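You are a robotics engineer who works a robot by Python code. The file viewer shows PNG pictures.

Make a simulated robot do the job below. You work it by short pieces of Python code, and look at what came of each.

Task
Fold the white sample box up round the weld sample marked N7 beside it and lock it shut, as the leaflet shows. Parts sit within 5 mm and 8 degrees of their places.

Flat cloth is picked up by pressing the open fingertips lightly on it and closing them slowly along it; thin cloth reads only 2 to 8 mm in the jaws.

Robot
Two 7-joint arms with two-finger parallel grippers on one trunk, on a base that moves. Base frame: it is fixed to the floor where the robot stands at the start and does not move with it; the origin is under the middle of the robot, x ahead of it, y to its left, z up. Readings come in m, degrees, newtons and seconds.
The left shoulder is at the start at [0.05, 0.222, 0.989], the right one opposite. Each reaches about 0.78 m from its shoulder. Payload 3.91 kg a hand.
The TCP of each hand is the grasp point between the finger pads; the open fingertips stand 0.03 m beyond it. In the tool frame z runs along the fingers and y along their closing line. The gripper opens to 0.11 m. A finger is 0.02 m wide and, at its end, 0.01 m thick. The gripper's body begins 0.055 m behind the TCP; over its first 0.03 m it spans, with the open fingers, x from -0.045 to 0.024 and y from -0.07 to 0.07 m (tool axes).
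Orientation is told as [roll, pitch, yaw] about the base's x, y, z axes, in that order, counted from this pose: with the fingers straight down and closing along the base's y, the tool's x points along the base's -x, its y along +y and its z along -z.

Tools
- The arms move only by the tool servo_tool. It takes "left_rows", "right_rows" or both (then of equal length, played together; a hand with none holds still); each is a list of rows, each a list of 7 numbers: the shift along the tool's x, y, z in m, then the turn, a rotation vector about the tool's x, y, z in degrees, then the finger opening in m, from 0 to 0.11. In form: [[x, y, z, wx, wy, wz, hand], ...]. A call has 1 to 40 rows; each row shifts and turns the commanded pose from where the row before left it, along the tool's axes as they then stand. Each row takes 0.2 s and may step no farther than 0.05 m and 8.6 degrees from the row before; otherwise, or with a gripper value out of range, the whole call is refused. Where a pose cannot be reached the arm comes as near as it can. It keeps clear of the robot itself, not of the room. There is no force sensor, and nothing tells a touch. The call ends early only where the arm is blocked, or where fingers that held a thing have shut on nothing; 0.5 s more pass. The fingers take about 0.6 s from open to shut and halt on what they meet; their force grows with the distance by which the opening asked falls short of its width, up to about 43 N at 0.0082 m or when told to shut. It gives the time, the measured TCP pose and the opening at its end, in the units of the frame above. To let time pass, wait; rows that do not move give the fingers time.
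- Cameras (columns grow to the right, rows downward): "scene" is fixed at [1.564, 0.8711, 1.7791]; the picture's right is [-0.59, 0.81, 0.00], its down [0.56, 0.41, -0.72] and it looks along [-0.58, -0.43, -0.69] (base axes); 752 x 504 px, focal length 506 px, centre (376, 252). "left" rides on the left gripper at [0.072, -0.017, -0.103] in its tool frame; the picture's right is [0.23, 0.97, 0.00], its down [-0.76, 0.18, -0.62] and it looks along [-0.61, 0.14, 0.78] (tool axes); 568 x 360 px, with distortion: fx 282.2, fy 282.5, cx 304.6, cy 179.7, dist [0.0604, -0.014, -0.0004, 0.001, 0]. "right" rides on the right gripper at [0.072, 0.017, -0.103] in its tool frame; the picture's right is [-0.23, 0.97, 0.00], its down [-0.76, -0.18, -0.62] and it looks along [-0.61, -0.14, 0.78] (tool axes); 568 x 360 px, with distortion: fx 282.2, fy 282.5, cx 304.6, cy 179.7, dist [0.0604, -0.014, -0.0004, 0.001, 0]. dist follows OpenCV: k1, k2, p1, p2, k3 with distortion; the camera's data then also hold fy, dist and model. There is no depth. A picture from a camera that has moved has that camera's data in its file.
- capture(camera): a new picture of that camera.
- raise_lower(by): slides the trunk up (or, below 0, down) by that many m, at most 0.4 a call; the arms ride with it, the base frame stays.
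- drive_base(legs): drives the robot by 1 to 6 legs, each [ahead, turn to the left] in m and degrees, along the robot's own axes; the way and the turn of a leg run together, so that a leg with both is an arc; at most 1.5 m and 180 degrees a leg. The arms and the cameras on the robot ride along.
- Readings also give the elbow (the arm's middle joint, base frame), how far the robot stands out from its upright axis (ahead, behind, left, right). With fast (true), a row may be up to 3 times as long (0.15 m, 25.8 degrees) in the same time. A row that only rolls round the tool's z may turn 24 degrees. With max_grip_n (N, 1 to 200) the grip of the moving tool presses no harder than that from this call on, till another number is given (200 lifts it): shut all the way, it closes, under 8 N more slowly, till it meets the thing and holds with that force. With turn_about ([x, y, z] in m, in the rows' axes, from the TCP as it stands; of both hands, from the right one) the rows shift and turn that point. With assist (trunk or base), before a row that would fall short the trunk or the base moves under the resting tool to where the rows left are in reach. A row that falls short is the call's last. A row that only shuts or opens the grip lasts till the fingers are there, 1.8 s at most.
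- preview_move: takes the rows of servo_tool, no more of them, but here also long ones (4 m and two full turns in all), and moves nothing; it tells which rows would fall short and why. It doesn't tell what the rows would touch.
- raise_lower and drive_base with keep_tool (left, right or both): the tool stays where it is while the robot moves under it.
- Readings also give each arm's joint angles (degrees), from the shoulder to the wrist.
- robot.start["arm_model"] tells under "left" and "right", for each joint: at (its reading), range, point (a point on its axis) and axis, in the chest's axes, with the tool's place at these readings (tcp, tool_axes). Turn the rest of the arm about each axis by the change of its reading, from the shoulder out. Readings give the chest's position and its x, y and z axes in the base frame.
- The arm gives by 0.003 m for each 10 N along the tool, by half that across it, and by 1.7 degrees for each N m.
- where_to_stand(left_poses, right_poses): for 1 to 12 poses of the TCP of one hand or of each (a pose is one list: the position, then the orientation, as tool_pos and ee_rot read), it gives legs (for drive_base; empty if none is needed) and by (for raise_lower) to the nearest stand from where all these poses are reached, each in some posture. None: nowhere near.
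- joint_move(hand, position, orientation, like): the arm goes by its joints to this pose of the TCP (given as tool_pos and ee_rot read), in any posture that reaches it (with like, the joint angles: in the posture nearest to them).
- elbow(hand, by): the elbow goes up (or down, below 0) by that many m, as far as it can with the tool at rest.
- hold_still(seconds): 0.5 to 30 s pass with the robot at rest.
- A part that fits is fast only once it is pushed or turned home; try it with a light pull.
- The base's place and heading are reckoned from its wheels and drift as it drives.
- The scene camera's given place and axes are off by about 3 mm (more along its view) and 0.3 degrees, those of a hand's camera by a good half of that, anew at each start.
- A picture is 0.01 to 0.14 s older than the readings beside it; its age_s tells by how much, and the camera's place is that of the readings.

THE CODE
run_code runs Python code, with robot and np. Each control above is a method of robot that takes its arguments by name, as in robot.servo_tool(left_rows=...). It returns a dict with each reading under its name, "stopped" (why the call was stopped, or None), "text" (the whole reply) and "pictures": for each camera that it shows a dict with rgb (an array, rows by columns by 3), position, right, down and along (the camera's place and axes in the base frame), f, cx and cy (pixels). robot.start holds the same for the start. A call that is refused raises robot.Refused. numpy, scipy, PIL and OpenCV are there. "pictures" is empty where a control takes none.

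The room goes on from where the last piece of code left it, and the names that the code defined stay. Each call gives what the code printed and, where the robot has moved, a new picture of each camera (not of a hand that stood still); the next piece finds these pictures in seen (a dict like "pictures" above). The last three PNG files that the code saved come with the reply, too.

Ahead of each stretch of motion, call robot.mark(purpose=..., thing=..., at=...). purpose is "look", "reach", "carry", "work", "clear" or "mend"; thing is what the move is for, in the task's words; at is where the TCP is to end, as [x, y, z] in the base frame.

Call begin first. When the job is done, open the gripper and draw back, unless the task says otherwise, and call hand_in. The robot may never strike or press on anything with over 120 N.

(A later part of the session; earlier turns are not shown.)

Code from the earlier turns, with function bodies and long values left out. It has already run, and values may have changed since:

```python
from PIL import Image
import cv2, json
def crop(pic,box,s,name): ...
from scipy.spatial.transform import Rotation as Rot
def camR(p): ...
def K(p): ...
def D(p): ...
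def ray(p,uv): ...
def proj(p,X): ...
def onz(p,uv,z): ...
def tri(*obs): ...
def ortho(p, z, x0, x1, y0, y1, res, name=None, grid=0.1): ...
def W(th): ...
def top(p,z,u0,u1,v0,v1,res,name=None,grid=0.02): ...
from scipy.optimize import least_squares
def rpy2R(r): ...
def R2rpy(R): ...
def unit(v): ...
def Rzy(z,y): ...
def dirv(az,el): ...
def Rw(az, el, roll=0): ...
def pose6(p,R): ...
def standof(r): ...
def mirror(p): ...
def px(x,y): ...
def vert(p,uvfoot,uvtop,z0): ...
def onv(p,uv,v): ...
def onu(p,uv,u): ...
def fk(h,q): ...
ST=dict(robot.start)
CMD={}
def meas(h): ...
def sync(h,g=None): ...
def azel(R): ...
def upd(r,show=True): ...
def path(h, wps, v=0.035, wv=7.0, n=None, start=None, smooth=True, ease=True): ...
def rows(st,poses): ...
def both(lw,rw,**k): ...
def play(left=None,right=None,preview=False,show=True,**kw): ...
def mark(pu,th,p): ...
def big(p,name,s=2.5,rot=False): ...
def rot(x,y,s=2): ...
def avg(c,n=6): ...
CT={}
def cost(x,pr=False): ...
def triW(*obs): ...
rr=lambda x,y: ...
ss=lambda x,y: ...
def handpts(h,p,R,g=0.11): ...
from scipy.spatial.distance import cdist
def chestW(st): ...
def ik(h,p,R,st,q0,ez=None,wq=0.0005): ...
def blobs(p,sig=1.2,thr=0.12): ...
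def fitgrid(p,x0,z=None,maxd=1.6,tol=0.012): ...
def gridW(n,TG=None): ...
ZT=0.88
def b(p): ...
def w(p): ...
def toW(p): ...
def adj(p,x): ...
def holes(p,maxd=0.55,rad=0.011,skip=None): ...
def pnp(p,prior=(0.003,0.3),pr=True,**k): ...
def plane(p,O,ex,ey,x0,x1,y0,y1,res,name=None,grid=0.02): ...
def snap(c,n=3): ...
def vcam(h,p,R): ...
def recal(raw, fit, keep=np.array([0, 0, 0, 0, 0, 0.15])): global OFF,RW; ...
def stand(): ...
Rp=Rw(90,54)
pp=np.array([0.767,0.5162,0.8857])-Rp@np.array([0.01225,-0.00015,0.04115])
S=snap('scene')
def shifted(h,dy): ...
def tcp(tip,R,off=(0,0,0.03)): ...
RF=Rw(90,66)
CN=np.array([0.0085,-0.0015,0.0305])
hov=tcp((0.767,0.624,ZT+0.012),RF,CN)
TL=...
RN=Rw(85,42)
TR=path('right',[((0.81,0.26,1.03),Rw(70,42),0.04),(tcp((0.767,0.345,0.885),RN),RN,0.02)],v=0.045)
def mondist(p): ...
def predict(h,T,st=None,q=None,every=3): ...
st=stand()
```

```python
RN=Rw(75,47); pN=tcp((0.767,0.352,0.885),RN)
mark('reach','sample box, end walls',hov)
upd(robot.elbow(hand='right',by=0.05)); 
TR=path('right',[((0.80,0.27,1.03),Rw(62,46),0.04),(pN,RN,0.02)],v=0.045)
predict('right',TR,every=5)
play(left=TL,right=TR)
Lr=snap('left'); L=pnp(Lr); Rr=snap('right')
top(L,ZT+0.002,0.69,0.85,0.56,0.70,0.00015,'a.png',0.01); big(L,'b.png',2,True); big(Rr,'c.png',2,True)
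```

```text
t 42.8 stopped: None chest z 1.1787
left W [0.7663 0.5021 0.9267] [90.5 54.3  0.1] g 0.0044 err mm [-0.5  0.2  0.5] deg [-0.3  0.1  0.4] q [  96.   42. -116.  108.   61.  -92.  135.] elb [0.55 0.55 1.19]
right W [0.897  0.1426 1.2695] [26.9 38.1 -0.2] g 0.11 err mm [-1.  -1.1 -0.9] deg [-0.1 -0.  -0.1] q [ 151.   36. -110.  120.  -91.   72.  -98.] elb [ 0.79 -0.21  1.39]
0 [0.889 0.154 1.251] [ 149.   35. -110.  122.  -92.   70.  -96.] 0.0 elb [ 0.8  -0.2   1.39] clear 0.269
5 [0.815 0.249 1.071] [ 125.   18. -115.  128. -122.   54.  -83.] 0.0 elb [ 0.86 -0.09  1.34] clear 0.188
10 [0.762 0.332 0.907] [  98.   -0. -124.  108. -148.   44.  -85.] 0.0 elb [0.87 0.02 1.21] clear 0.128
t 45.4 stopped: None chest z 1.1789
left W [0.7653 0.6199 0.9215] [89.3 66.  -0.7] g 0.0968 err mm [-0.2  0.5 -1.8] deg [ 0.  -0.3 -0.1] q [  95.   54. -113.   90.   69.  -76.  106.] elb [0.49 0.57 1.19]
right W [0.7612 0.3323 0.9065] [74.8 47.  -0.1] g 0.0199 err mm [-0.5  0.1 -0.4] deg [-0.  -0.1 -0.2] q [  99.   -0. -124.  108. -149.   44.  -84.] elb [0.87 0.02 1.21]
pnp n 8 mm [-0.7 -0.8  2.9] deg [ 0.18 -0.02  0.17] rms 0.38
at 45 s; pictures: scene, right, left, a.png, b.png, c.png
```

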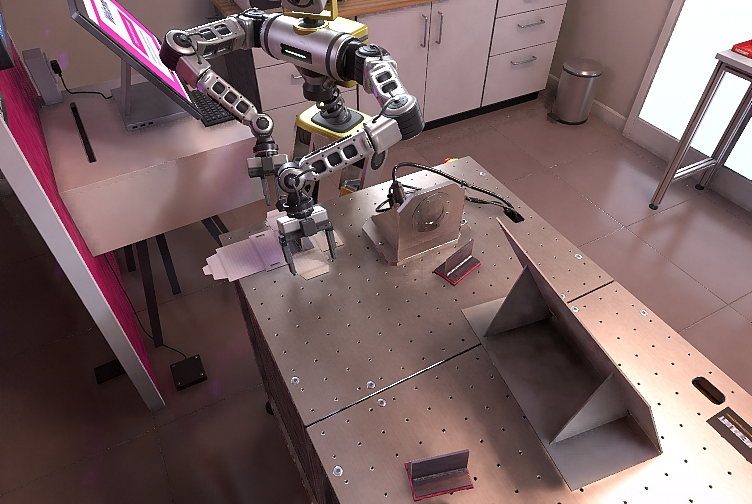

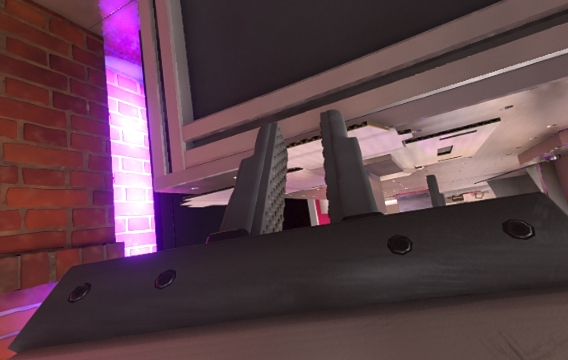

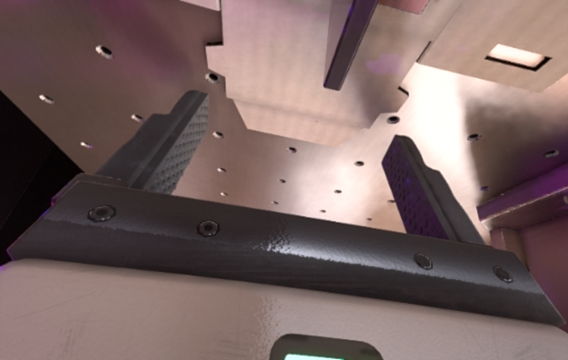

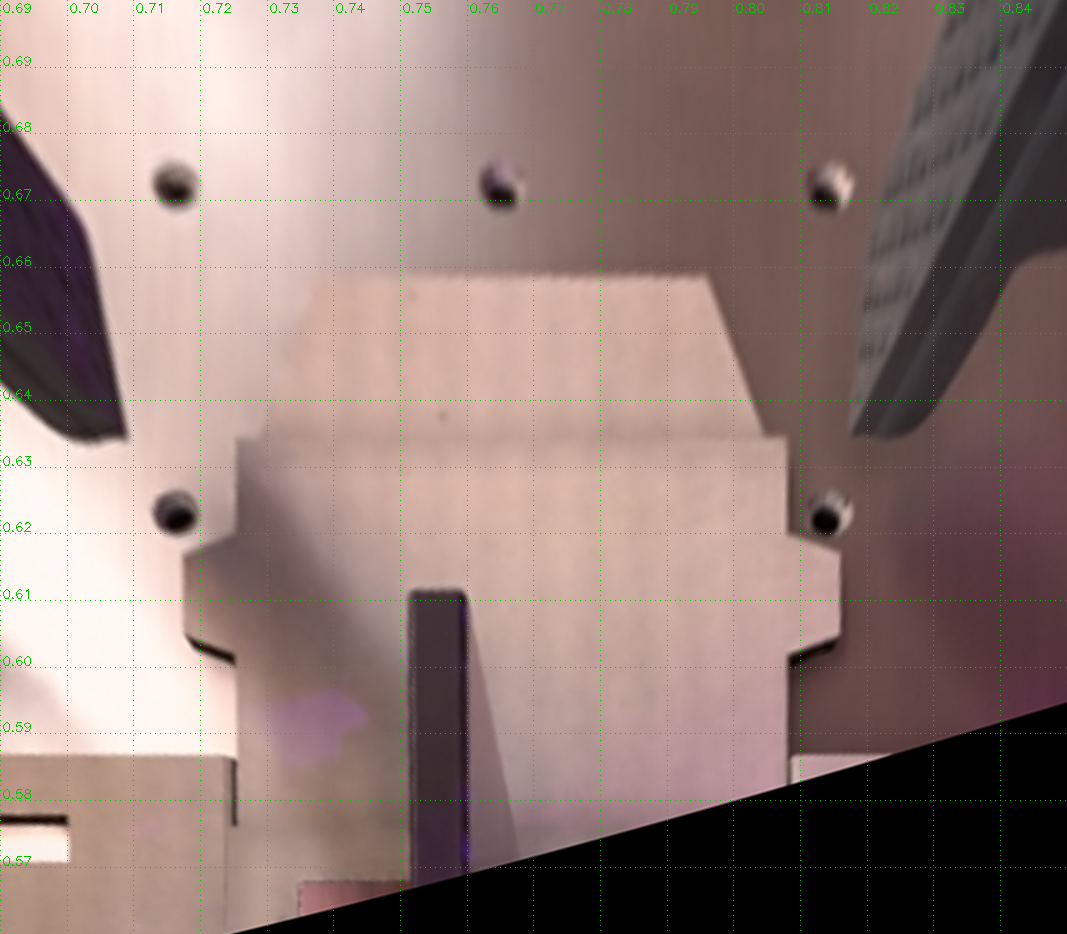

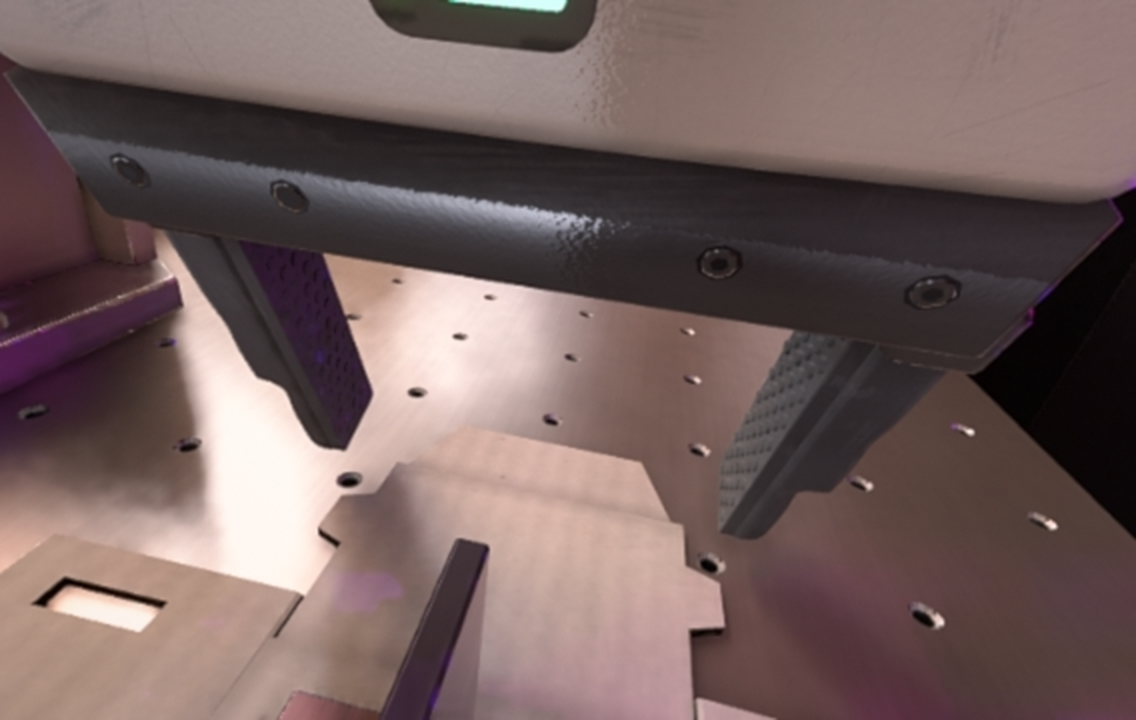

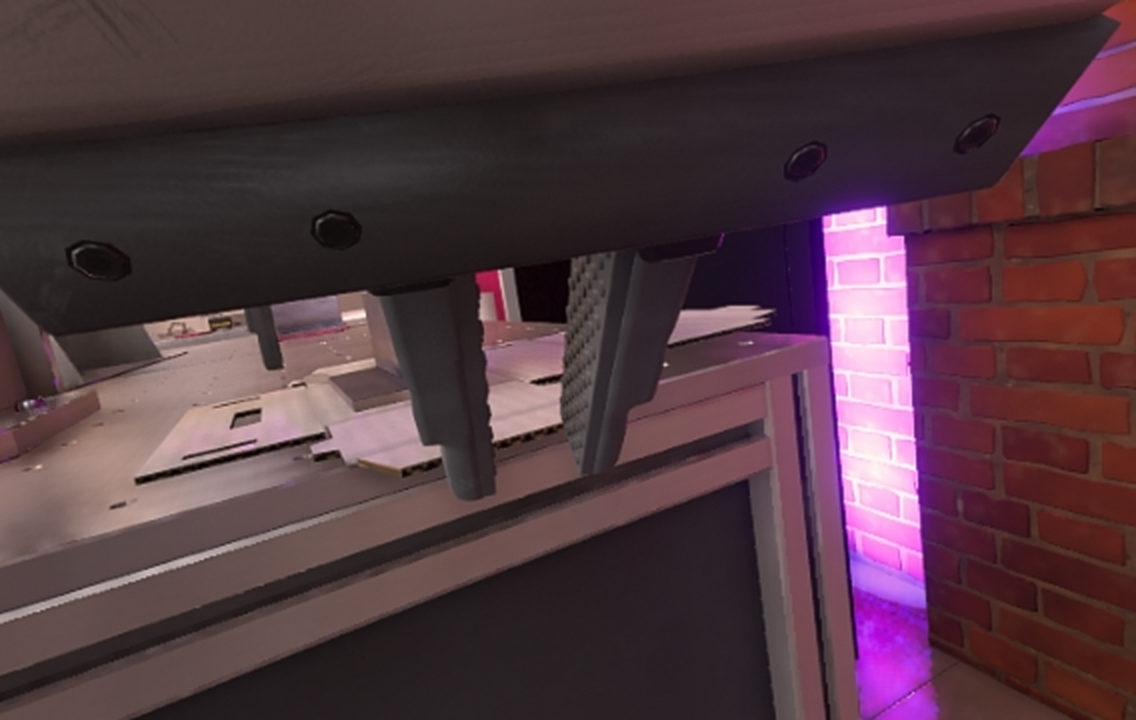

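```python
BX=dict(u=0.7668,v=0.516)
HF=0.575; HZ=ZT+0.001
def farpose(th,el,r=0.0495,g=0.074):
    R=Rw(90,el); t=np.radians(th)
    return [tcp((BX['u']+0.0015,HF+0.0008+r*np.cos(t),HZ-0.0008+r*np.sin(t)),R,CN),R,g]
p0=farpose(0,66,g=0.093)
mark('reach','sample box, far end wall',p0[0])
play(left=[[p0[0]+[0,0,0.003],p0[1],0.093],p0,farpose(0,66)],max_grip_n=6)
mark('work','sample box, far end wall',farpose(100,86)[0])
play(left=[farpose(th,66+th*0.2) for th in (5,14,24,32)])
Lr=snap('left'); L=pnp(Lr); big(L,'b.png',2,True); S=snap('scene'); crop(S,(230,180,370,300),8,'a.png')
```

```text
t 47.8 stopped: None chest z 1.1789
left W [0.7668 0.6205 0.9123] [89.8 66.  -0.2] g 0.0814 err mm [-0.  -0.2  0.8] deg [ 0.  -0.1 -0. ] q [  94.   53. -113.   89.   68.  -75.  106.] elb [0.5  0.57 1.18]
right W [0.7616 0.3322 0.9067] [74.7 46.8 -0.1] g 0.0199 err mm [-0.1 -0.1 -0.2] deg [ 0.2 -0.1 -0.3] q [  99.   -0. -124.  108. -149.   44.  -84.] elb [0.87 0.02 1.21]
t 49.0 stopped: stopped in row 4 (left hand): the held thing left the tool; the commanded pose is now the measured one chest z 1.1789
left W [0.7664 0.6174 0.9391] [89.5 72.6 -0.3] g 0.0743 err mm [-0.4  0.8  1. ] deg [-0.2 -0.1 -0.2] q [  96.   56. -110.   88.   76.  -78.  100.] elb [0.49 0.57 1.19]
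right W [0.7615 0.3321 0.9067] [74.7 46.8 -0.1] g 0.0199 err mm [-0.2 -0.1 -0.2] deg [ 0.2 -0.1 -0.3] q [  99.   -0. -124.  108. -149.   44.  -84.] elb [0.87 0.02 1.21]
time_s: 49.0
left_tool_pos: [0.9567, 0.2347, 0.9391]
left_ee_rot: [-0.1, -17.4, 64.4]
left_gripper_width: 0.0743
left_joint angles: [96.0, 55.5, -109.6, 87.9, 76.2, -77.8, 100.1]
left_elbow: [0.6833, 0.3099, 1.1936]
right_tool_pos: [0.8299, -0.0209, 0.9067]
right_ee_rot: [-0.1, -43.2, 49.4]
right_gripper_width: 0.0199
right_joint angles: [98.6, -0.1, -124.4, 108.5, -148.8, 43.7, -84.1]
right_elbow: [0.7945, -0.3534, 1.2127]
left joints allow a turn about the tool's z of: [270.0, -70.0]
trunk travel left (down, up): [-0.42, 0.062]
robot x, y, heading: [0.4461, -0.1478, 0.1]
stands out: [0.561, 0.293, 0.524, 0.293]
chest position: [0.448, -0.1456, 1.1789]
chest axes: [[1.0, -0.0025, 0.0], [0.0025, 1.0, 0.0001], [0.0, -0.0001, 1.0]]
stopped in row 4 (left hand): the held thing left the tool; the commanded pose is now the measured one
Traceback (most recent call last):
  File "code41", line 11, in <module>
    play(left=[farpose(th,66+th*0.2) for th in (5,14,24,32)])
    ~~~~^^^^^^^^^^^^^^^^^^^^^^^^^^^^^^^^^^^^^^^^^^^^^^^^^^^^^
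  File "code10", line 68, in play
    raise RuntimeError('stopped: '+str(r['stopped']))
RuntimeError: stopped: stopped in row 4 (left hand): the held thing left the tool; the commanded pose is now the measured one
at 49 s; pictures: scene, left
```

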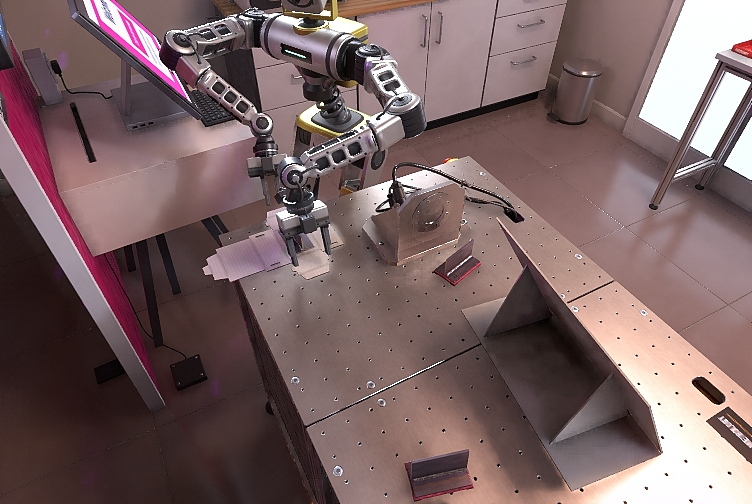

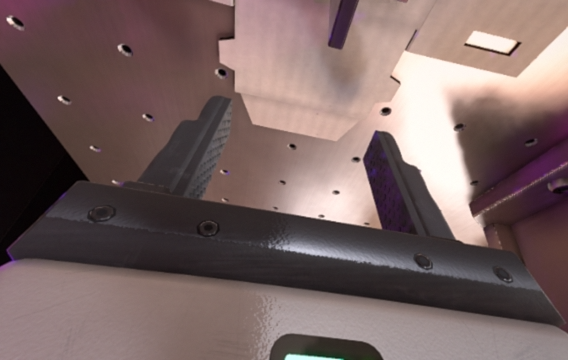

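```python
Lr=snap('left'); L=pnp(Lr); Rr2=snap('right')
top(L,ZT+0.002,0.69,0.85,0.56,0.70,0.00015,'a.png',0.01);
def zoom(p,box,s,flip=True,gam=1):
    a=p['rgb'][box[1]:box[3],box[0]:box[2]]; a=a[::-1,::-1] if flip else a
    a=cv2.resize(np.ascontiguousarray(a),None,fx=s,fy=s,interpolation=cv2.INTER_CUBIC); return (255*(a/255.)**gam).astype('u1')
Image.fromarray(np.vstack([zoom(Rr,(350,110,510,200),7),zoom(Rr2,(350,110,510,200),7)])).save('b.png')
```

```text
pnp n 8 mm [-2.  -1.   1.9] deg [ 0.13 -0.04  0.16] rms 0.32
at 49 s; pictures: a.png, b.png
```

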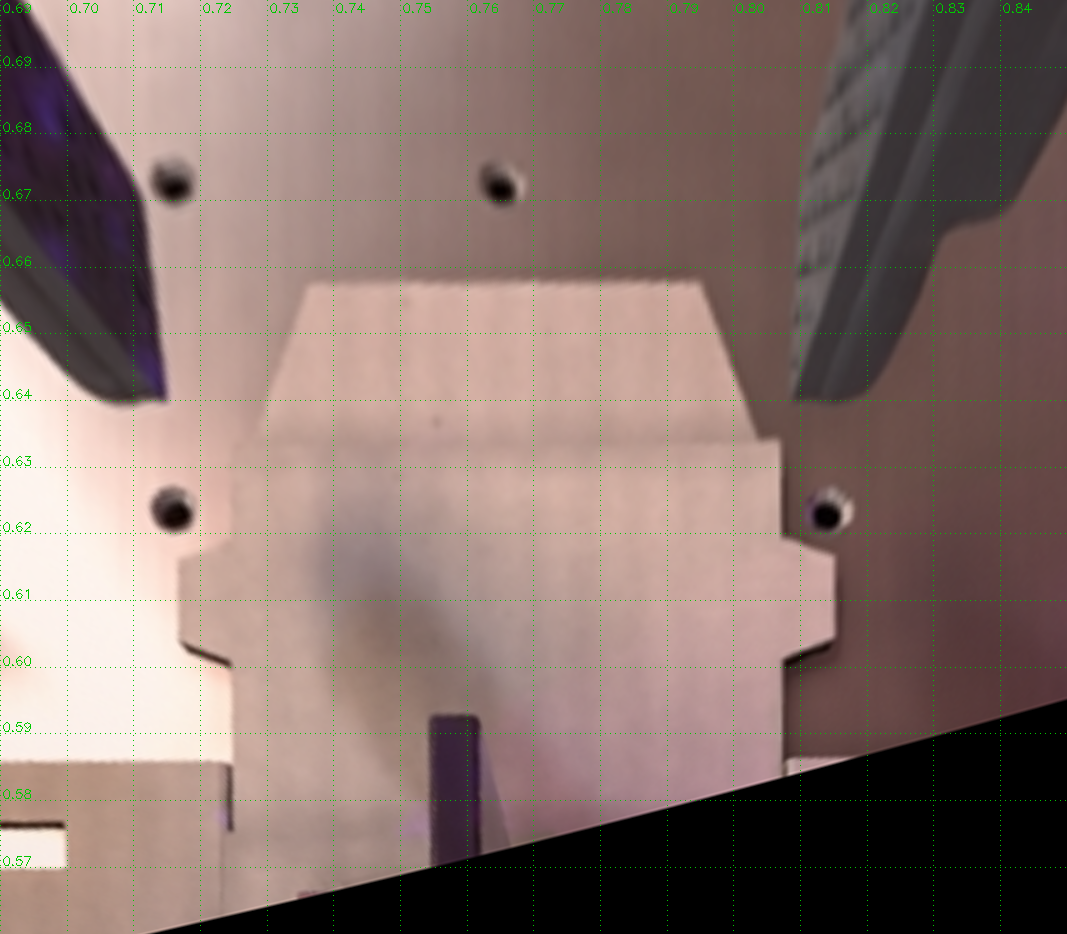

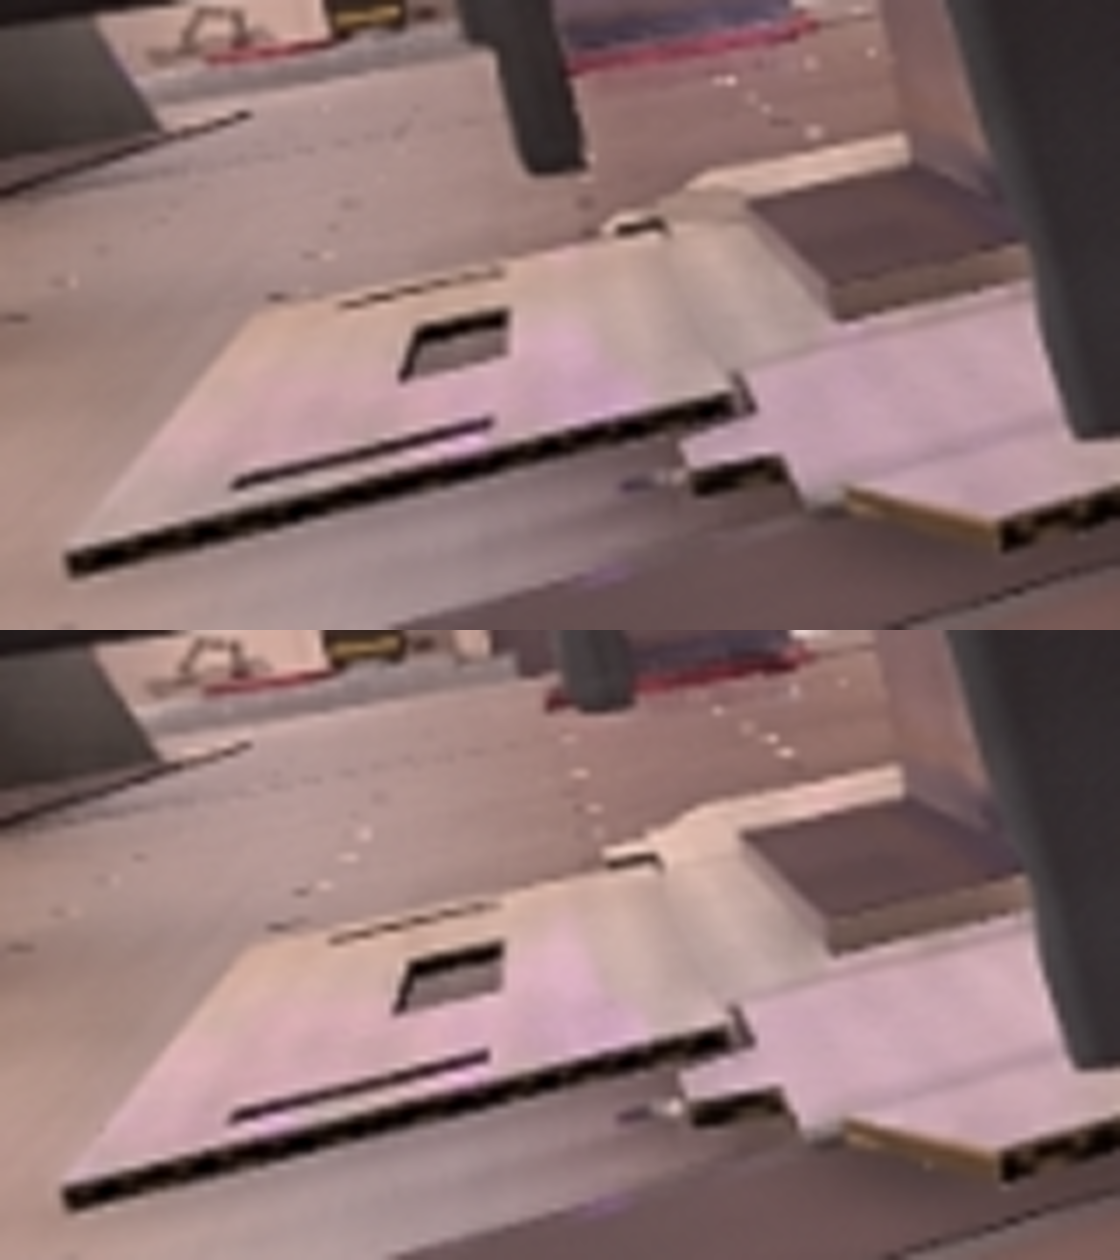

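```python
BX=dict(u=0.766,v=0.5154); HF=0.5743
def farpose(th,el,r=0.0495,g=0.072,dz=-0.0028):
    R=Rw(90.3,el); t=np.radians(th)
    return [tcp((BX['u']+0.002,HF+0.0012+r*np.cos(t),HZ+dz+r*np.sin(t)),R,CN),R,g]
p0=farpose(0,66,g=0.092)
mark('mend','sample box, far end wall',p0[0])
play(left=[farpose(20,70,g=0.092),farpose(8,67,g=0.092),p0,farpose(0,66)],max_grip_n=14)
La=pnp(snap('left'))
mark('work','sample box, far end wall',farpose(100,86)[0])
play(left=[farpose(th,66+th*0.2) for th in (4,10,17,24)])
Lr=snap('left'); L=pnp(Lr); big(L,'b.png',2,True); top(La,ZT+0.002,0.69,0.85,0.56,0.70,0.00015,'a.png',0.01); Rr2=snap('right'); Image.fromarray(zoom(Rr2,(350,110,510,200),7)).save('c.png')
```

```text
t 51.3 stopped: None chest z 1.1789
left W [0.7673 0.6184 0.9117] [90.4 65.8 -0. ] g 0.0814 err mm [ 0.8 -1.9  2.2] deg [0.2 0.  0.1] q [  93.   53. -112.   89.   68.  -76.  107.] elb [0.5  0.57 1.18]
right W [0.7616 0.332  0.9067] [74.7 46.8 -0.1] g 0.0199 err mm [-0.1 -0.2 -0.2] deg [ 0.2 -0.1 -0.3] q [  99.   -0. -124.  108. -149.   44.  -84.] elb [0.87 0.02 1.21]
pnp n 3 mm [-1.7 -0.4  1.9] deg [ 0.2  -0.06  0.19] rms 0.52
t 52.8 stopped: stopped in row 4 (left hand): the held thing left the tool; the commanded pose is now the measured one chest z 1.1789
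left W [0.7664 0.6178 0.9308] [90.6 70.7  0.3] g 0.0726 err mm [-0.1 -0.9  0.9] deg [0.1 0.1 0. ] q [  94.   55. -109.   88.   74.  -78.  102.] elb [0.49 0.57 1.18]
right W [0.7616 0.3322 0.9067] [74.7 46.8 -0.1] g 0.0199 err mm [-0.1 -0.1 -0.2] deg [ 0.2 -0.1 -0.3] q [  99.   -0. -124.  108. -149.   44.  -84.] elb [0.87 0.02 1.21]
time_s: 52.8
left_tool_pos: [0.9569, 0.235, 0.9308]
left_ee_rot: [0.1, -19.3, 64.9]
left_gripper_width: 0.0726
left_joint angles: [94.4, 54.9, -109.3, 87.9, 73.6, -77.7, 101.9]
left_elbow: [0.6849, 0.3096, 1.1844]
right_tool_pos: [0.83, -0.0209, 0.9067]
right_ee_rot: [-0.1, -43.2, 49.4]
right_gripper_width: 0.0199
right_joint angles: [98.6, -0.1, -124.4, 108.5, -148.8, 43.7, -84.1]
right_elbow: [0.7945, -0.3534, 1.2127]
left joints allow a turn about the tool's z of: [270.0, -70.0]
trunk travel left (down, up): [-0.42, 0.062]
robot x, y, heading: [0.4461, -0.1478, 0.1]
stands out: [0.561, 0.293, 0.522, 0.293]
chest position: [0.448, -0.1455, 1.1789]
chest axes: [[1.0, -0.0025, 0.0], [0.0025, 1.0, 0.0], [0.0, 0.0, 1.0]]
stopped in row 4 (left hand): the held thing left the tool; the commanded pose is now the measured one
Traceback (most recent call last):
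  File "code43", line 11, in <module>
    play(left=[farpose(th,66+th*0.2) for th in (4,10,17,24)])
    ~~~~^^^^^^^^^^^^^^^^^^^^^^^^^^^^^^^^^^^^^^^^^^^^^^^^^^^^^
  File "code10", line 68, in play
    raise RuntimeError('stopped: '+str(r['stopped']))
RuntimeError: stopped: stopped in row 4 (left hand): the held thing left the tool; the commanded pose is now the measured one
at 53 s; pictures: scene, left
```

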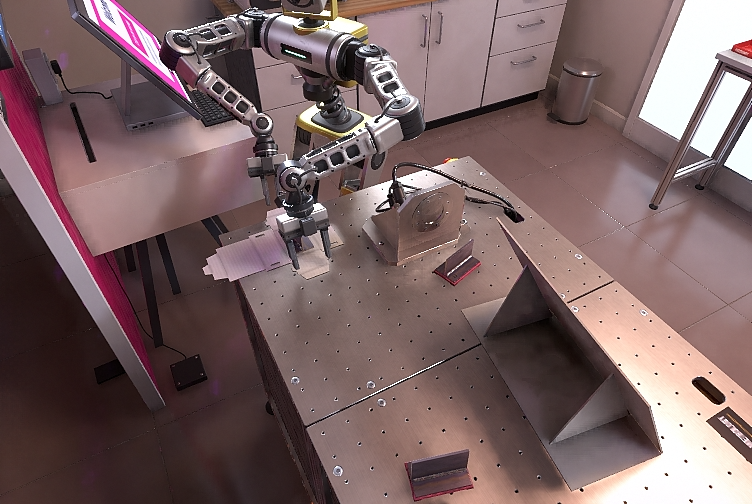

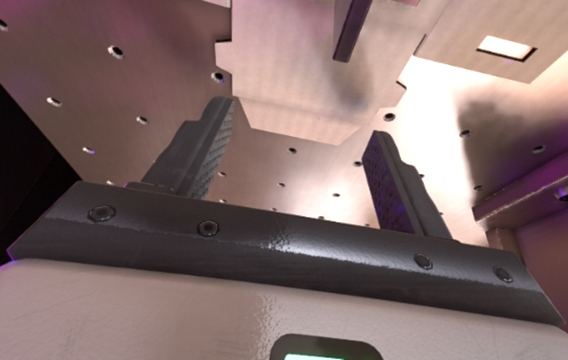

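```python
top(La,ZT+0.002,0.69,0.85,0.56,0.70,0.00015,'a.png',0.01)
Image.fromarray(zoom(La,(170,50,440,190),5,gam=0.7)).save('b.png')
Lr=snap('left'); L=pnp(Lr); top(L,ZT+0.002,0.69,0.85,0.56,0.70,0.00015,'c.png',0.01);
```

```text
pnp n 5 mm [-2.5  0.1  0.7] deg [0.08 0.11 0.05] rms 0.31
at 53 s; pictures: a.png, b.png, c.png
```

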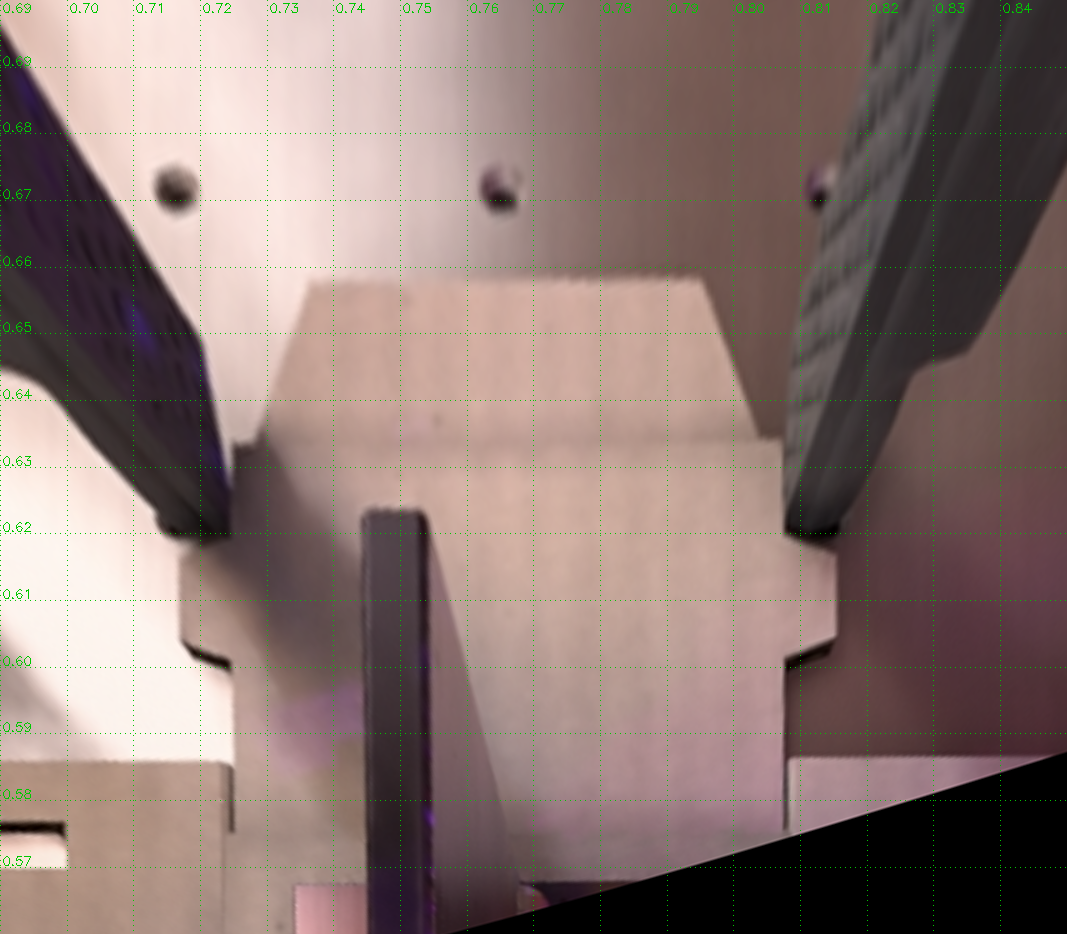

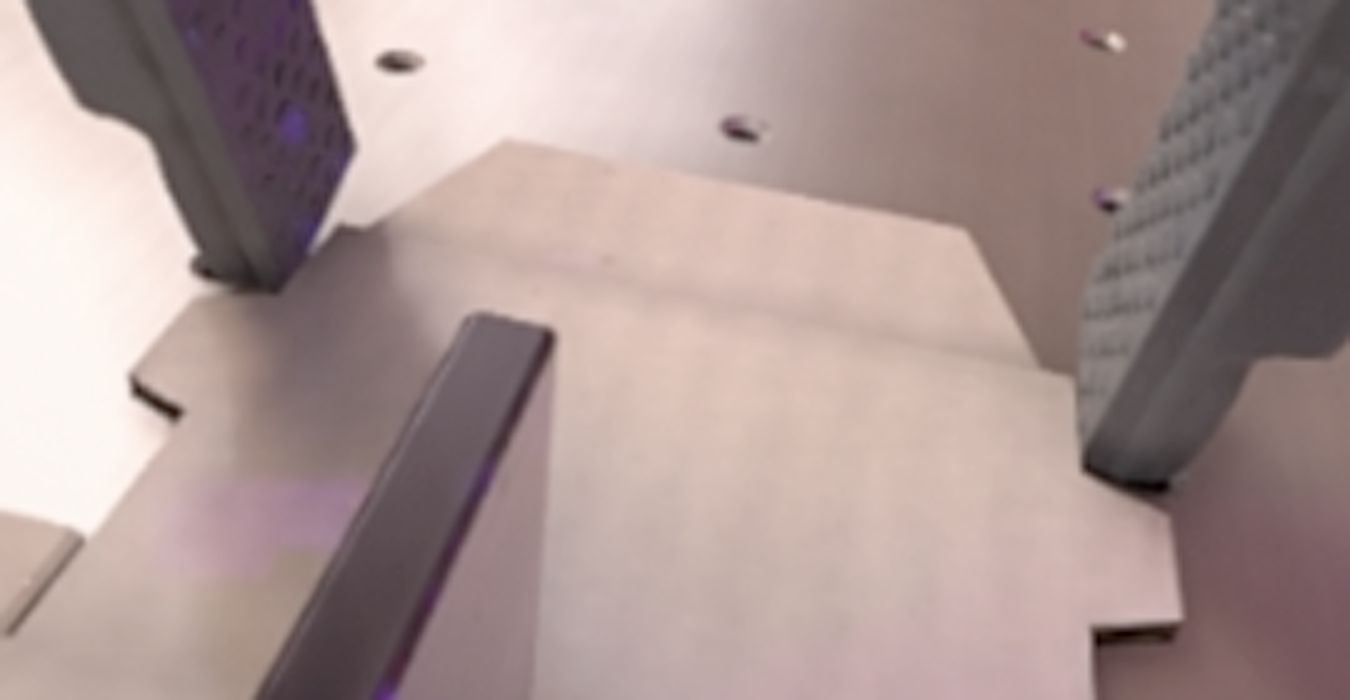

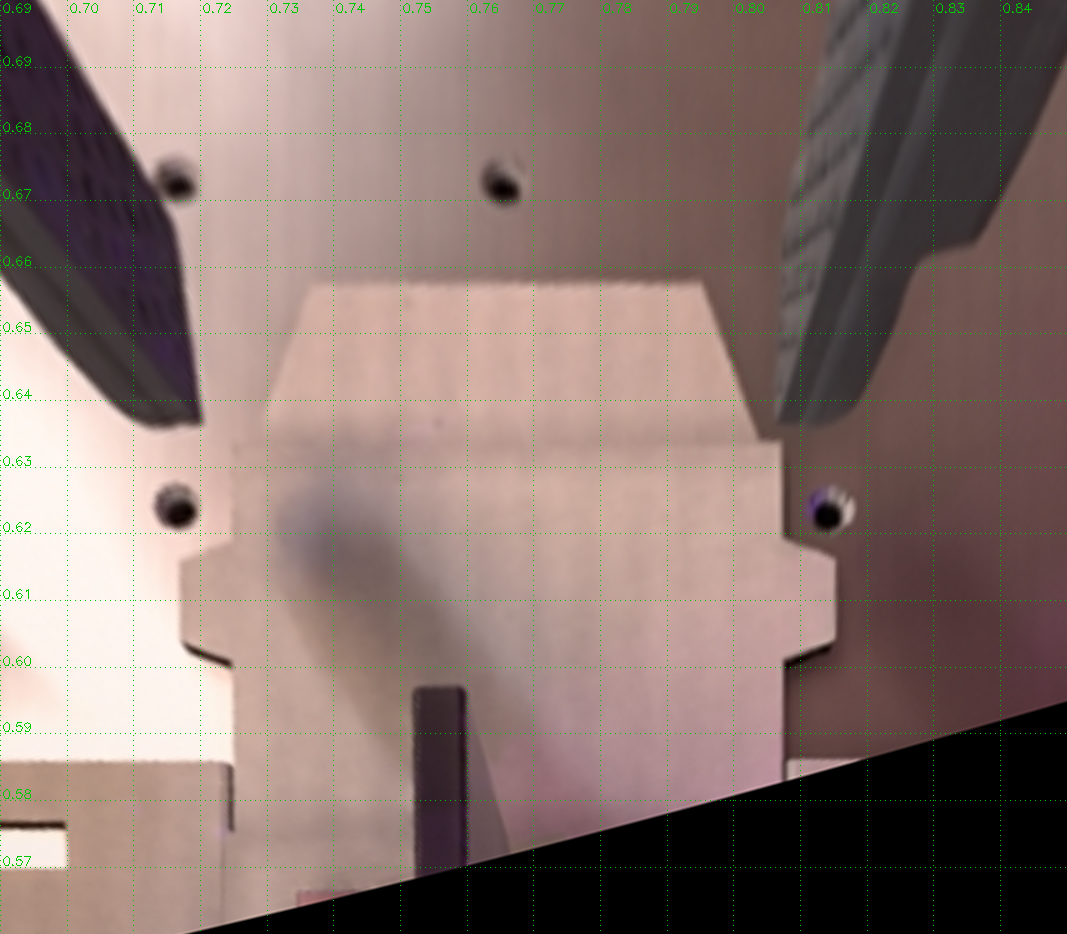

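```python
CMD['left']=farpose(24,70.8)
HN=0.4567; RN=Rw(82,47); CF=np.array([-0.01,0,0.03])
def nearc(v,z,R=None,g=0.0,u=None): 
    R=RN if R is None else R
    return [tcp((BX['u']+0.004 if u is None else u,v,z),R,CF),R,g]
def nearE(th,s=0.02):
    t=np.radians(th); return nearc(HN-0.084*np.cos(t)+s*0.682,HZ-0.001+0.084*np.sin(t)-s*0.731)
def nearT(th,r=0.052):
    t=np.radians(th); return nearc(HN-r*np.cos(t)-0.002*np.sin(t),HZ+r*np.sin(t)-0.002*np.cos(t))
mark('work','sample box, near end wall',nearT(90)[0])
play(right=[nearc(0.369,0.876,Rw(79,47)),nearc(0.386,0.861),nearE(6),nearE(18),nearE(32)])
Rr=snap('right'); big(Rr,'a.png',2,True); S=snap('scene'); crop(S,(200,170,370,300),7,'b.png')
```

```text
t 54.2 stopped: None chest z 1.1796
left W [0.7665 0.6178 0.9307] [90.6 70.7  0.3] g 0.0726 err mm [ 0.  -0.9  0.8] deg [0.1 0.1 0. ] q [  94.   55. -109.   88.   74.  -78.  102.] elb [0.49 0.57 1.19]
right W [0.7663 0.3717 0.9242] [81.4 46.9 -0.2] g 0.0 err mm [ 0.2  0.1 -0.8] deg [ 0.1 -0.2 -0.4] q [  99.   -2. -121.  100. -138.   35. -101.] elb [0.86 0.03 1.22]
at 54 s; pictures: scene, right, a.png, b.png
```

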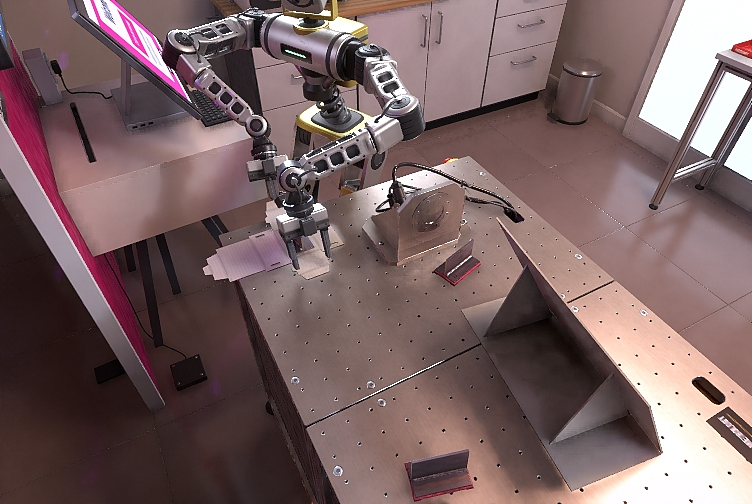

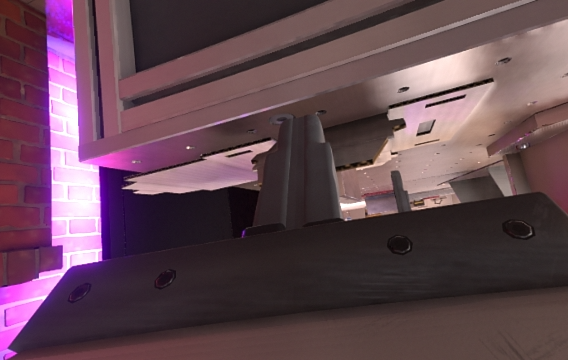

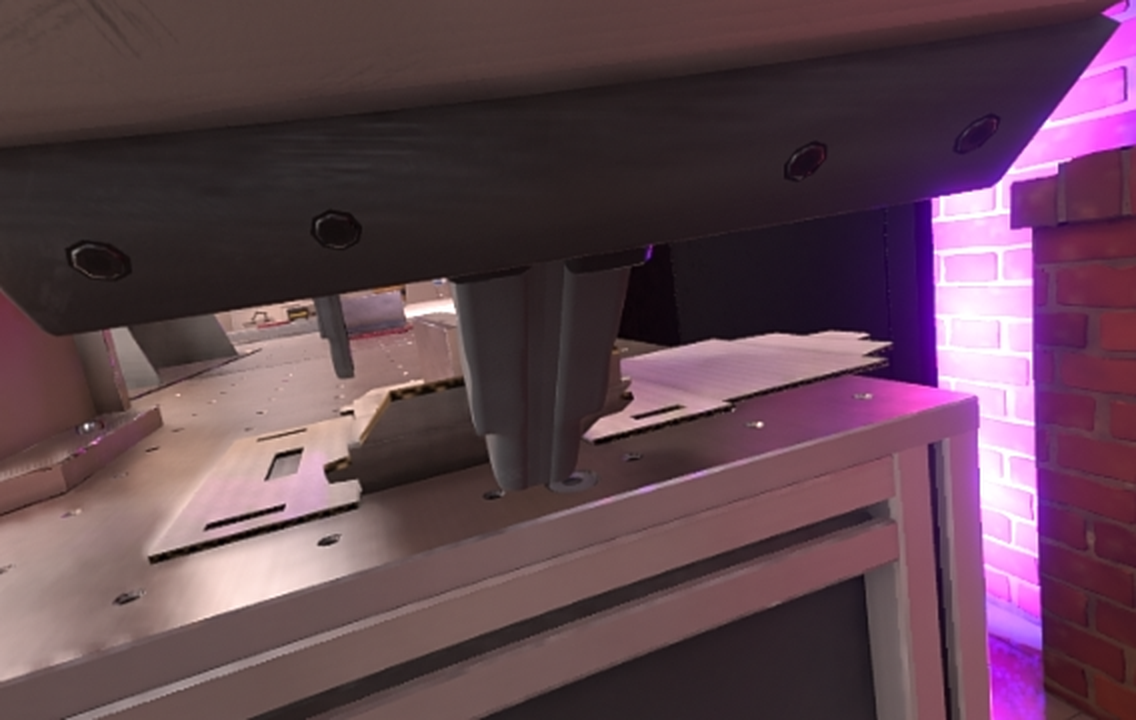

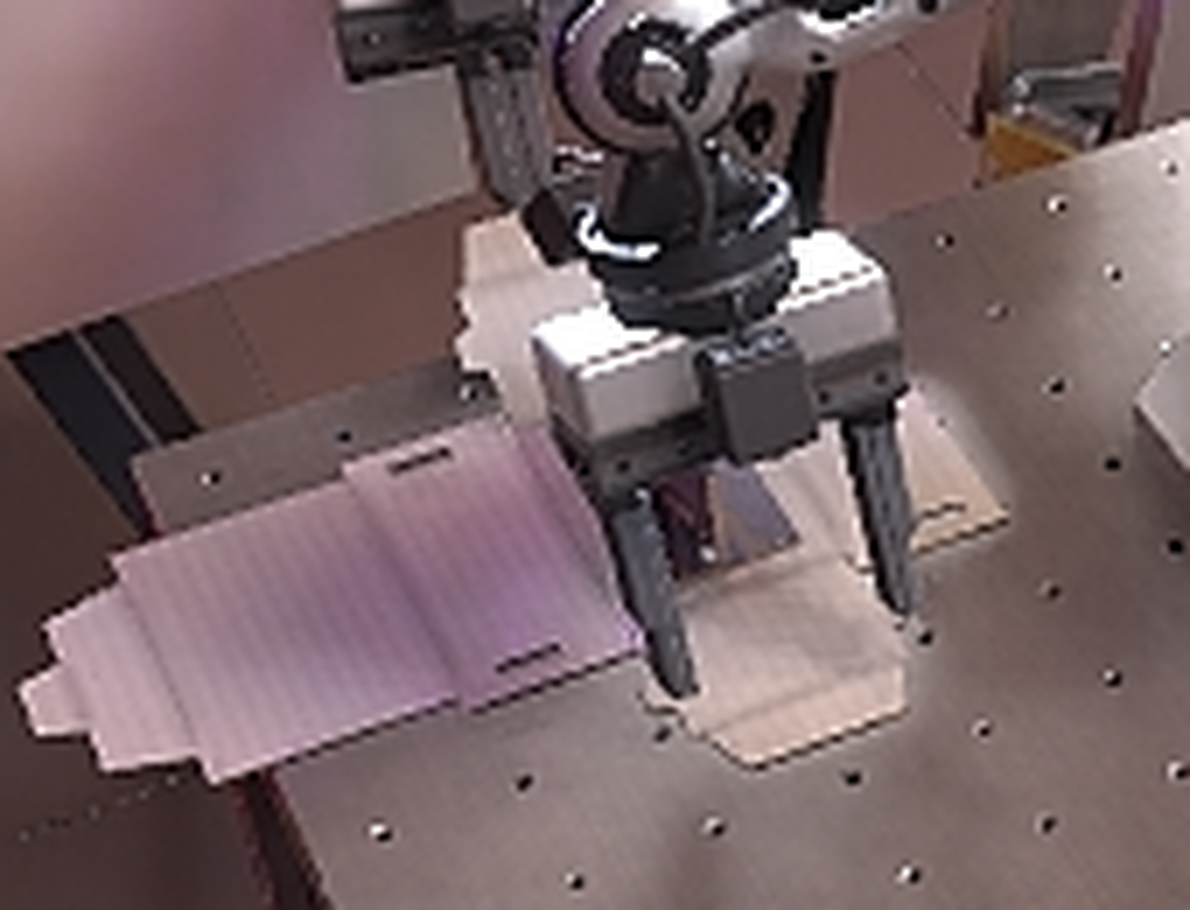

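```python
BX.update(yaw=0.3,near=30,nd=0,far=0,fd=0,front=0,back=0,lid=0,flap=0,tong=0,z=0.0,tu=0.0,tv=0.0)
def frames(B):
    Rb=Rot.from_euler('xyz',[B['tu'],B['tv'],B['yaw']],degrees=True).as_matrix(); O=np.array([B['u'],B['v'],HZ+B['z']]); U,V,Z=Rb.T
    F={'floor':(O,U,V,Z)}
    def ch(nm,o,out,lat,th):
        t=np.radians(th); e=out*np.cos(t)+Z*np.sin(t); F[nm]=(o,e,lat,-out*np.sin(t)+Z*np.cos(t)); return e
    ch('front',O-U*0.0425,-U,V,B['front'])
    o=O+U*0.0425; th=0
    for nm,l in (('back',0.0622),('lid',0.0885),('flap',0.030),('tong',0)):
        th+=B[nm]; o=o+ch(nm,o,U,V,th)*l
    for nm,d,s in (('near','nd',-1),('far','fd',1)):
        o=O+V*s*0.059; o=o+ch(nm,o,V*s,U,B[nm])*0.0595; ch(d,o,V*s,U,B[nm]+B[d])
    return F
def bp(nm,r,c=0,n=0,B=None):
    o,e,l,nn=frames(B or BX)[nm]; return o+e*r+l*c+nn*n     # n>0: inner side
rect=lambda r0,r1,c0,c1:[(r0,c0),(r1,c0),(r1,c1),(r0,c1)]
sym=lambda L:L+[(r,-c) for r,c in L[::-1]]
slots=[rect(0.0245,0.048,s*0.0557,s*0.0617) for s in (1,-1)]
endw=[sym([(0,0.0413),(0.027,0.0413),(0.0295,0.0493),(0.042,0.0493),(0.045,0.0413),(0.0595,0.0413)])]
dust=[sym([(0,0.038),(0.0245,0.0295)])]
POLY=dict(floor=[rect(-0.0425,0.0425,-0.059,0.059)],front=[rect(0,0.060,-0.0714,0.0714),rect(0.0235,0.0355,-0.021,0.021)]+slots,back=[rect(0,0.0622,-0.0714,0.0714)]+slots,
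 lid=[rect(0,0.0885,-0.0635,0.0635)],flap=[sym([(0,0.0485),(0.030,0.040)])],tong=[sym([(0,0.0185),(0.0168,0.0135)])],near=endw,far=endw,nd=dust,fd=dust)
def over(p,B=None,box=None,s=None,name=None,n=0,draw=True,gam=1,ticks=True):
    # unflipped crop with pixel ticks; hand pictures are turned by 180 degrees for viewing
    B=B or BX; sc=p['rgb'].shape[1]>600; box=box or ((215,170,365,295) if sc else (60,0,540,260)); s=s or (8 if sc else 3)
    im=zoom(p,box,s,not sc,gam).copy()
    f=lambda uv:((uv-[box[0],box[1]])*s if sc else ([box[2],box[3]]-uv)*s)-0.5
    if draw:
        for k,polys in POLY.items():
            for pl in polys:
                X=np.array([bp(k,r,c,n,B) for r,c in pl+[pl[0]]]); X=np.vstack([np.linspace(a,c,4) for a,c in zip(X,X[1:])]); uv=proj(p,X)
                if uv.min()>-3000 and uv.max()<3000: cv2.polylines(im,[np.round(f(uv)*8).astype('i4')],False,(0,255,0) if k in('near','far','nd','fd') else (0,255,255),1,cv2.LINE_AA,3)
    if ticks:
        stp=10 if s>=5 else 20
        for x in range((box[0]//stp+1)*stp,box[2],stp):
            c=int(f(np.array([x,0]))[0]); cv2.line(im,(c,0),(c,8),(255,255,0)); cv2.putText(im,str(x),(c-12,20),0,0.4,(255,255,0))
        for y in range((box[1]//stp+1)*stp,box[3],stp):
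            c=int(f(np.array([0,y]))[1]); cv2.line(im,(0,c),(8,c),(255,255,0)); cv2.putText(im,str(y),(10,c+4),0,0.4,(255,255,0))
    p['inv']=(lambda x,y:(box[0]+(x+.5)/s,box[1]+(y+.5)/s)) if sc else (lambda x,y:(box[2]-(x+.5)/s,box[3]-(y+.5)/s))
    if name: Image.fromarray(im).save(name)
    return im
def fit(obs,free,commit=True):
    sc=np.array([1e-3 if k in('u','v','z') else 1 for k in free]); x0=np.array([BX[k] for k in free],float)
    def f(x):
        B=dict(BX,**dict(zip(free,x0+x*sc)))
        return np.r_[np.concatenate([proj(p,bp(*pt,B=B))[0]-np.array(p['inv'](*xy)) for p,pt,xy in obs]),x*0.01]
    r=least_squares(f,np.zeros(len(free)),diff_step=None); out={k:round(float(v),4) for k,v in zip(free,x0+r.x*sc)}
    print(out,'res',np.round(r.fun[:-len(free)],1))
    if commit: BX.update(out)
Rc=pnp(Rr); over(Rc,name='a.png',gam=0.7); over(S,name='b.png');
```

```text
too few holes
at 54 s; pictures: a.png, b.png
```

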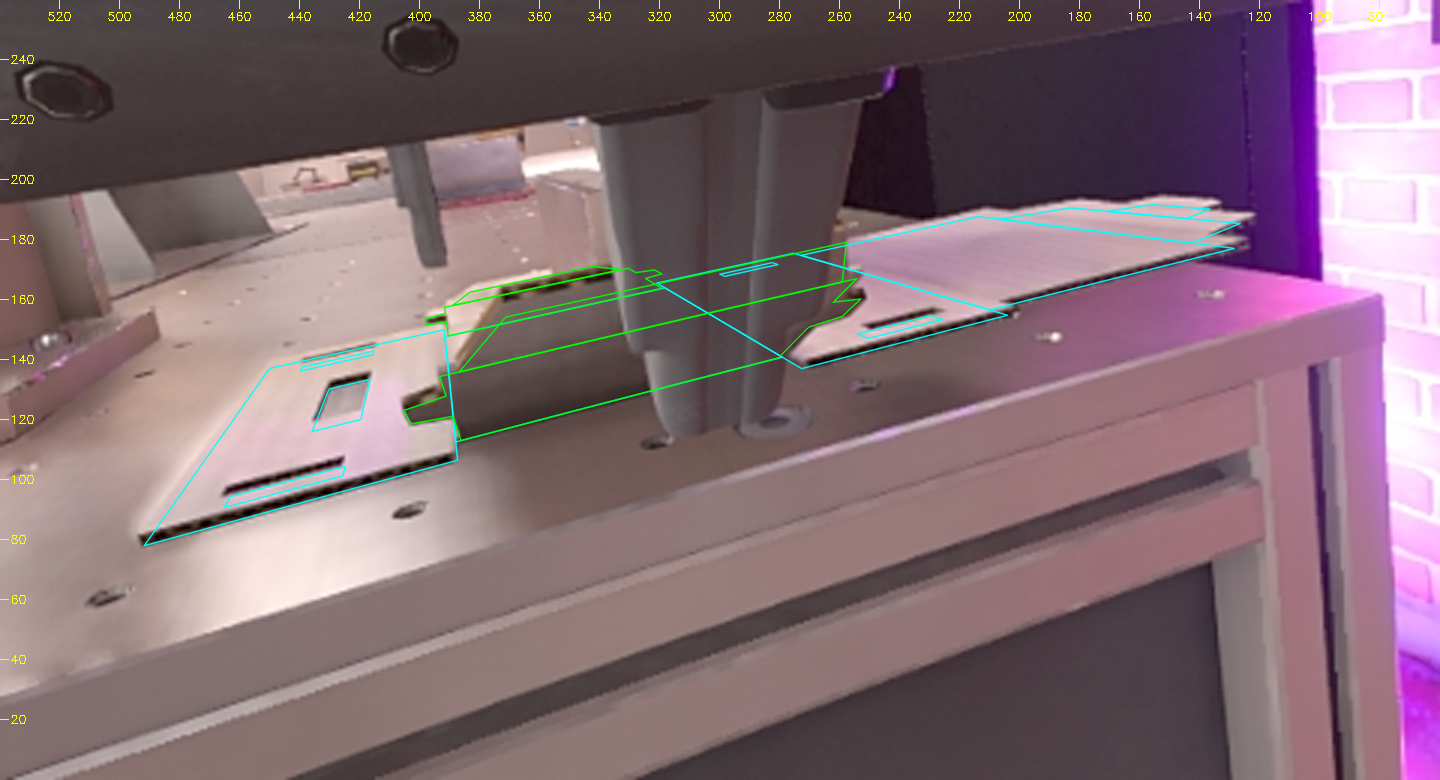

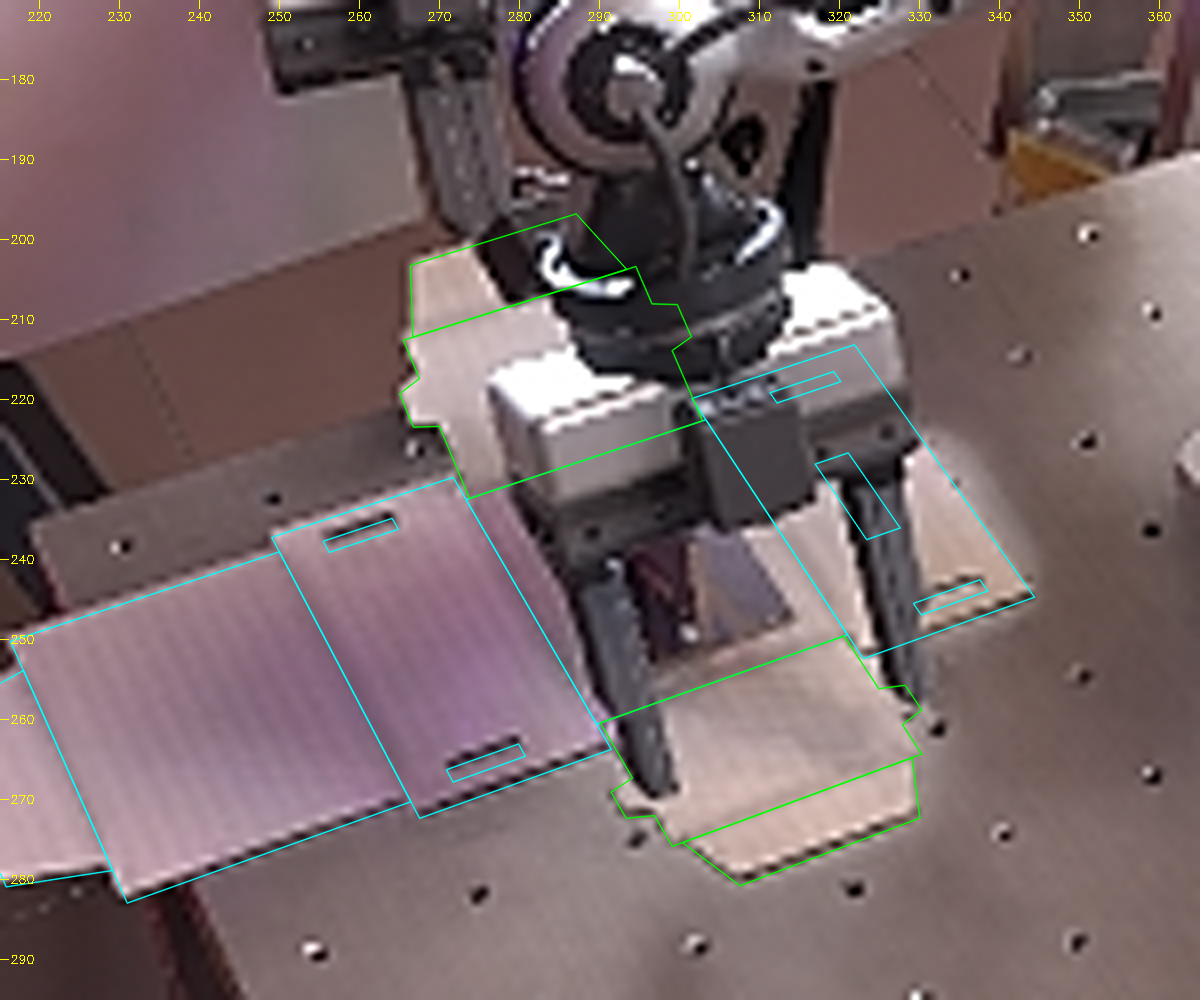

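```python
play(right=[nearT(45,0.060),nearT(62,0.053),nearT(78),nearT(90),nearT(97)])
Ra=snap('right'); Sa=snap('scene'); La=pnp(snap('left'))
BX.update(near=97)
over(Ra,name='a.png',gam=0.7); over(Sa,name='b.png'); over(La,name='c.png',n=0.001);
```

```text
t 55.7 stopped: None chest z 1.1792
left W [0.7666 0.6177 0.9307] [90.6 70.7  0.3] g 0.0726 err mm [ 0.1 -1.   0.8] deg [0.1 0.1 0. ] q [  94.   55. -109.   88.   74.  -78.  102.] elb [0.49 0.57 1.19]
right W [0.7673 0.4325 0.9484] [81.3 47.1 -0.3] g 0.0 err mm [ 1.2 -1.   0.4] deg [-0.1 -0.2 -0.5] q [ 101.  -11. -119.   85. -121.   32. -114.] elb [0.84 0.07 1.22]
pnp n 3 mm [-2.2  0.1  1. ] deg [0.01 0.1  0.24] rms 0.1
at 56 s; pictures: scene, right, a.png, b.png, c.png
```

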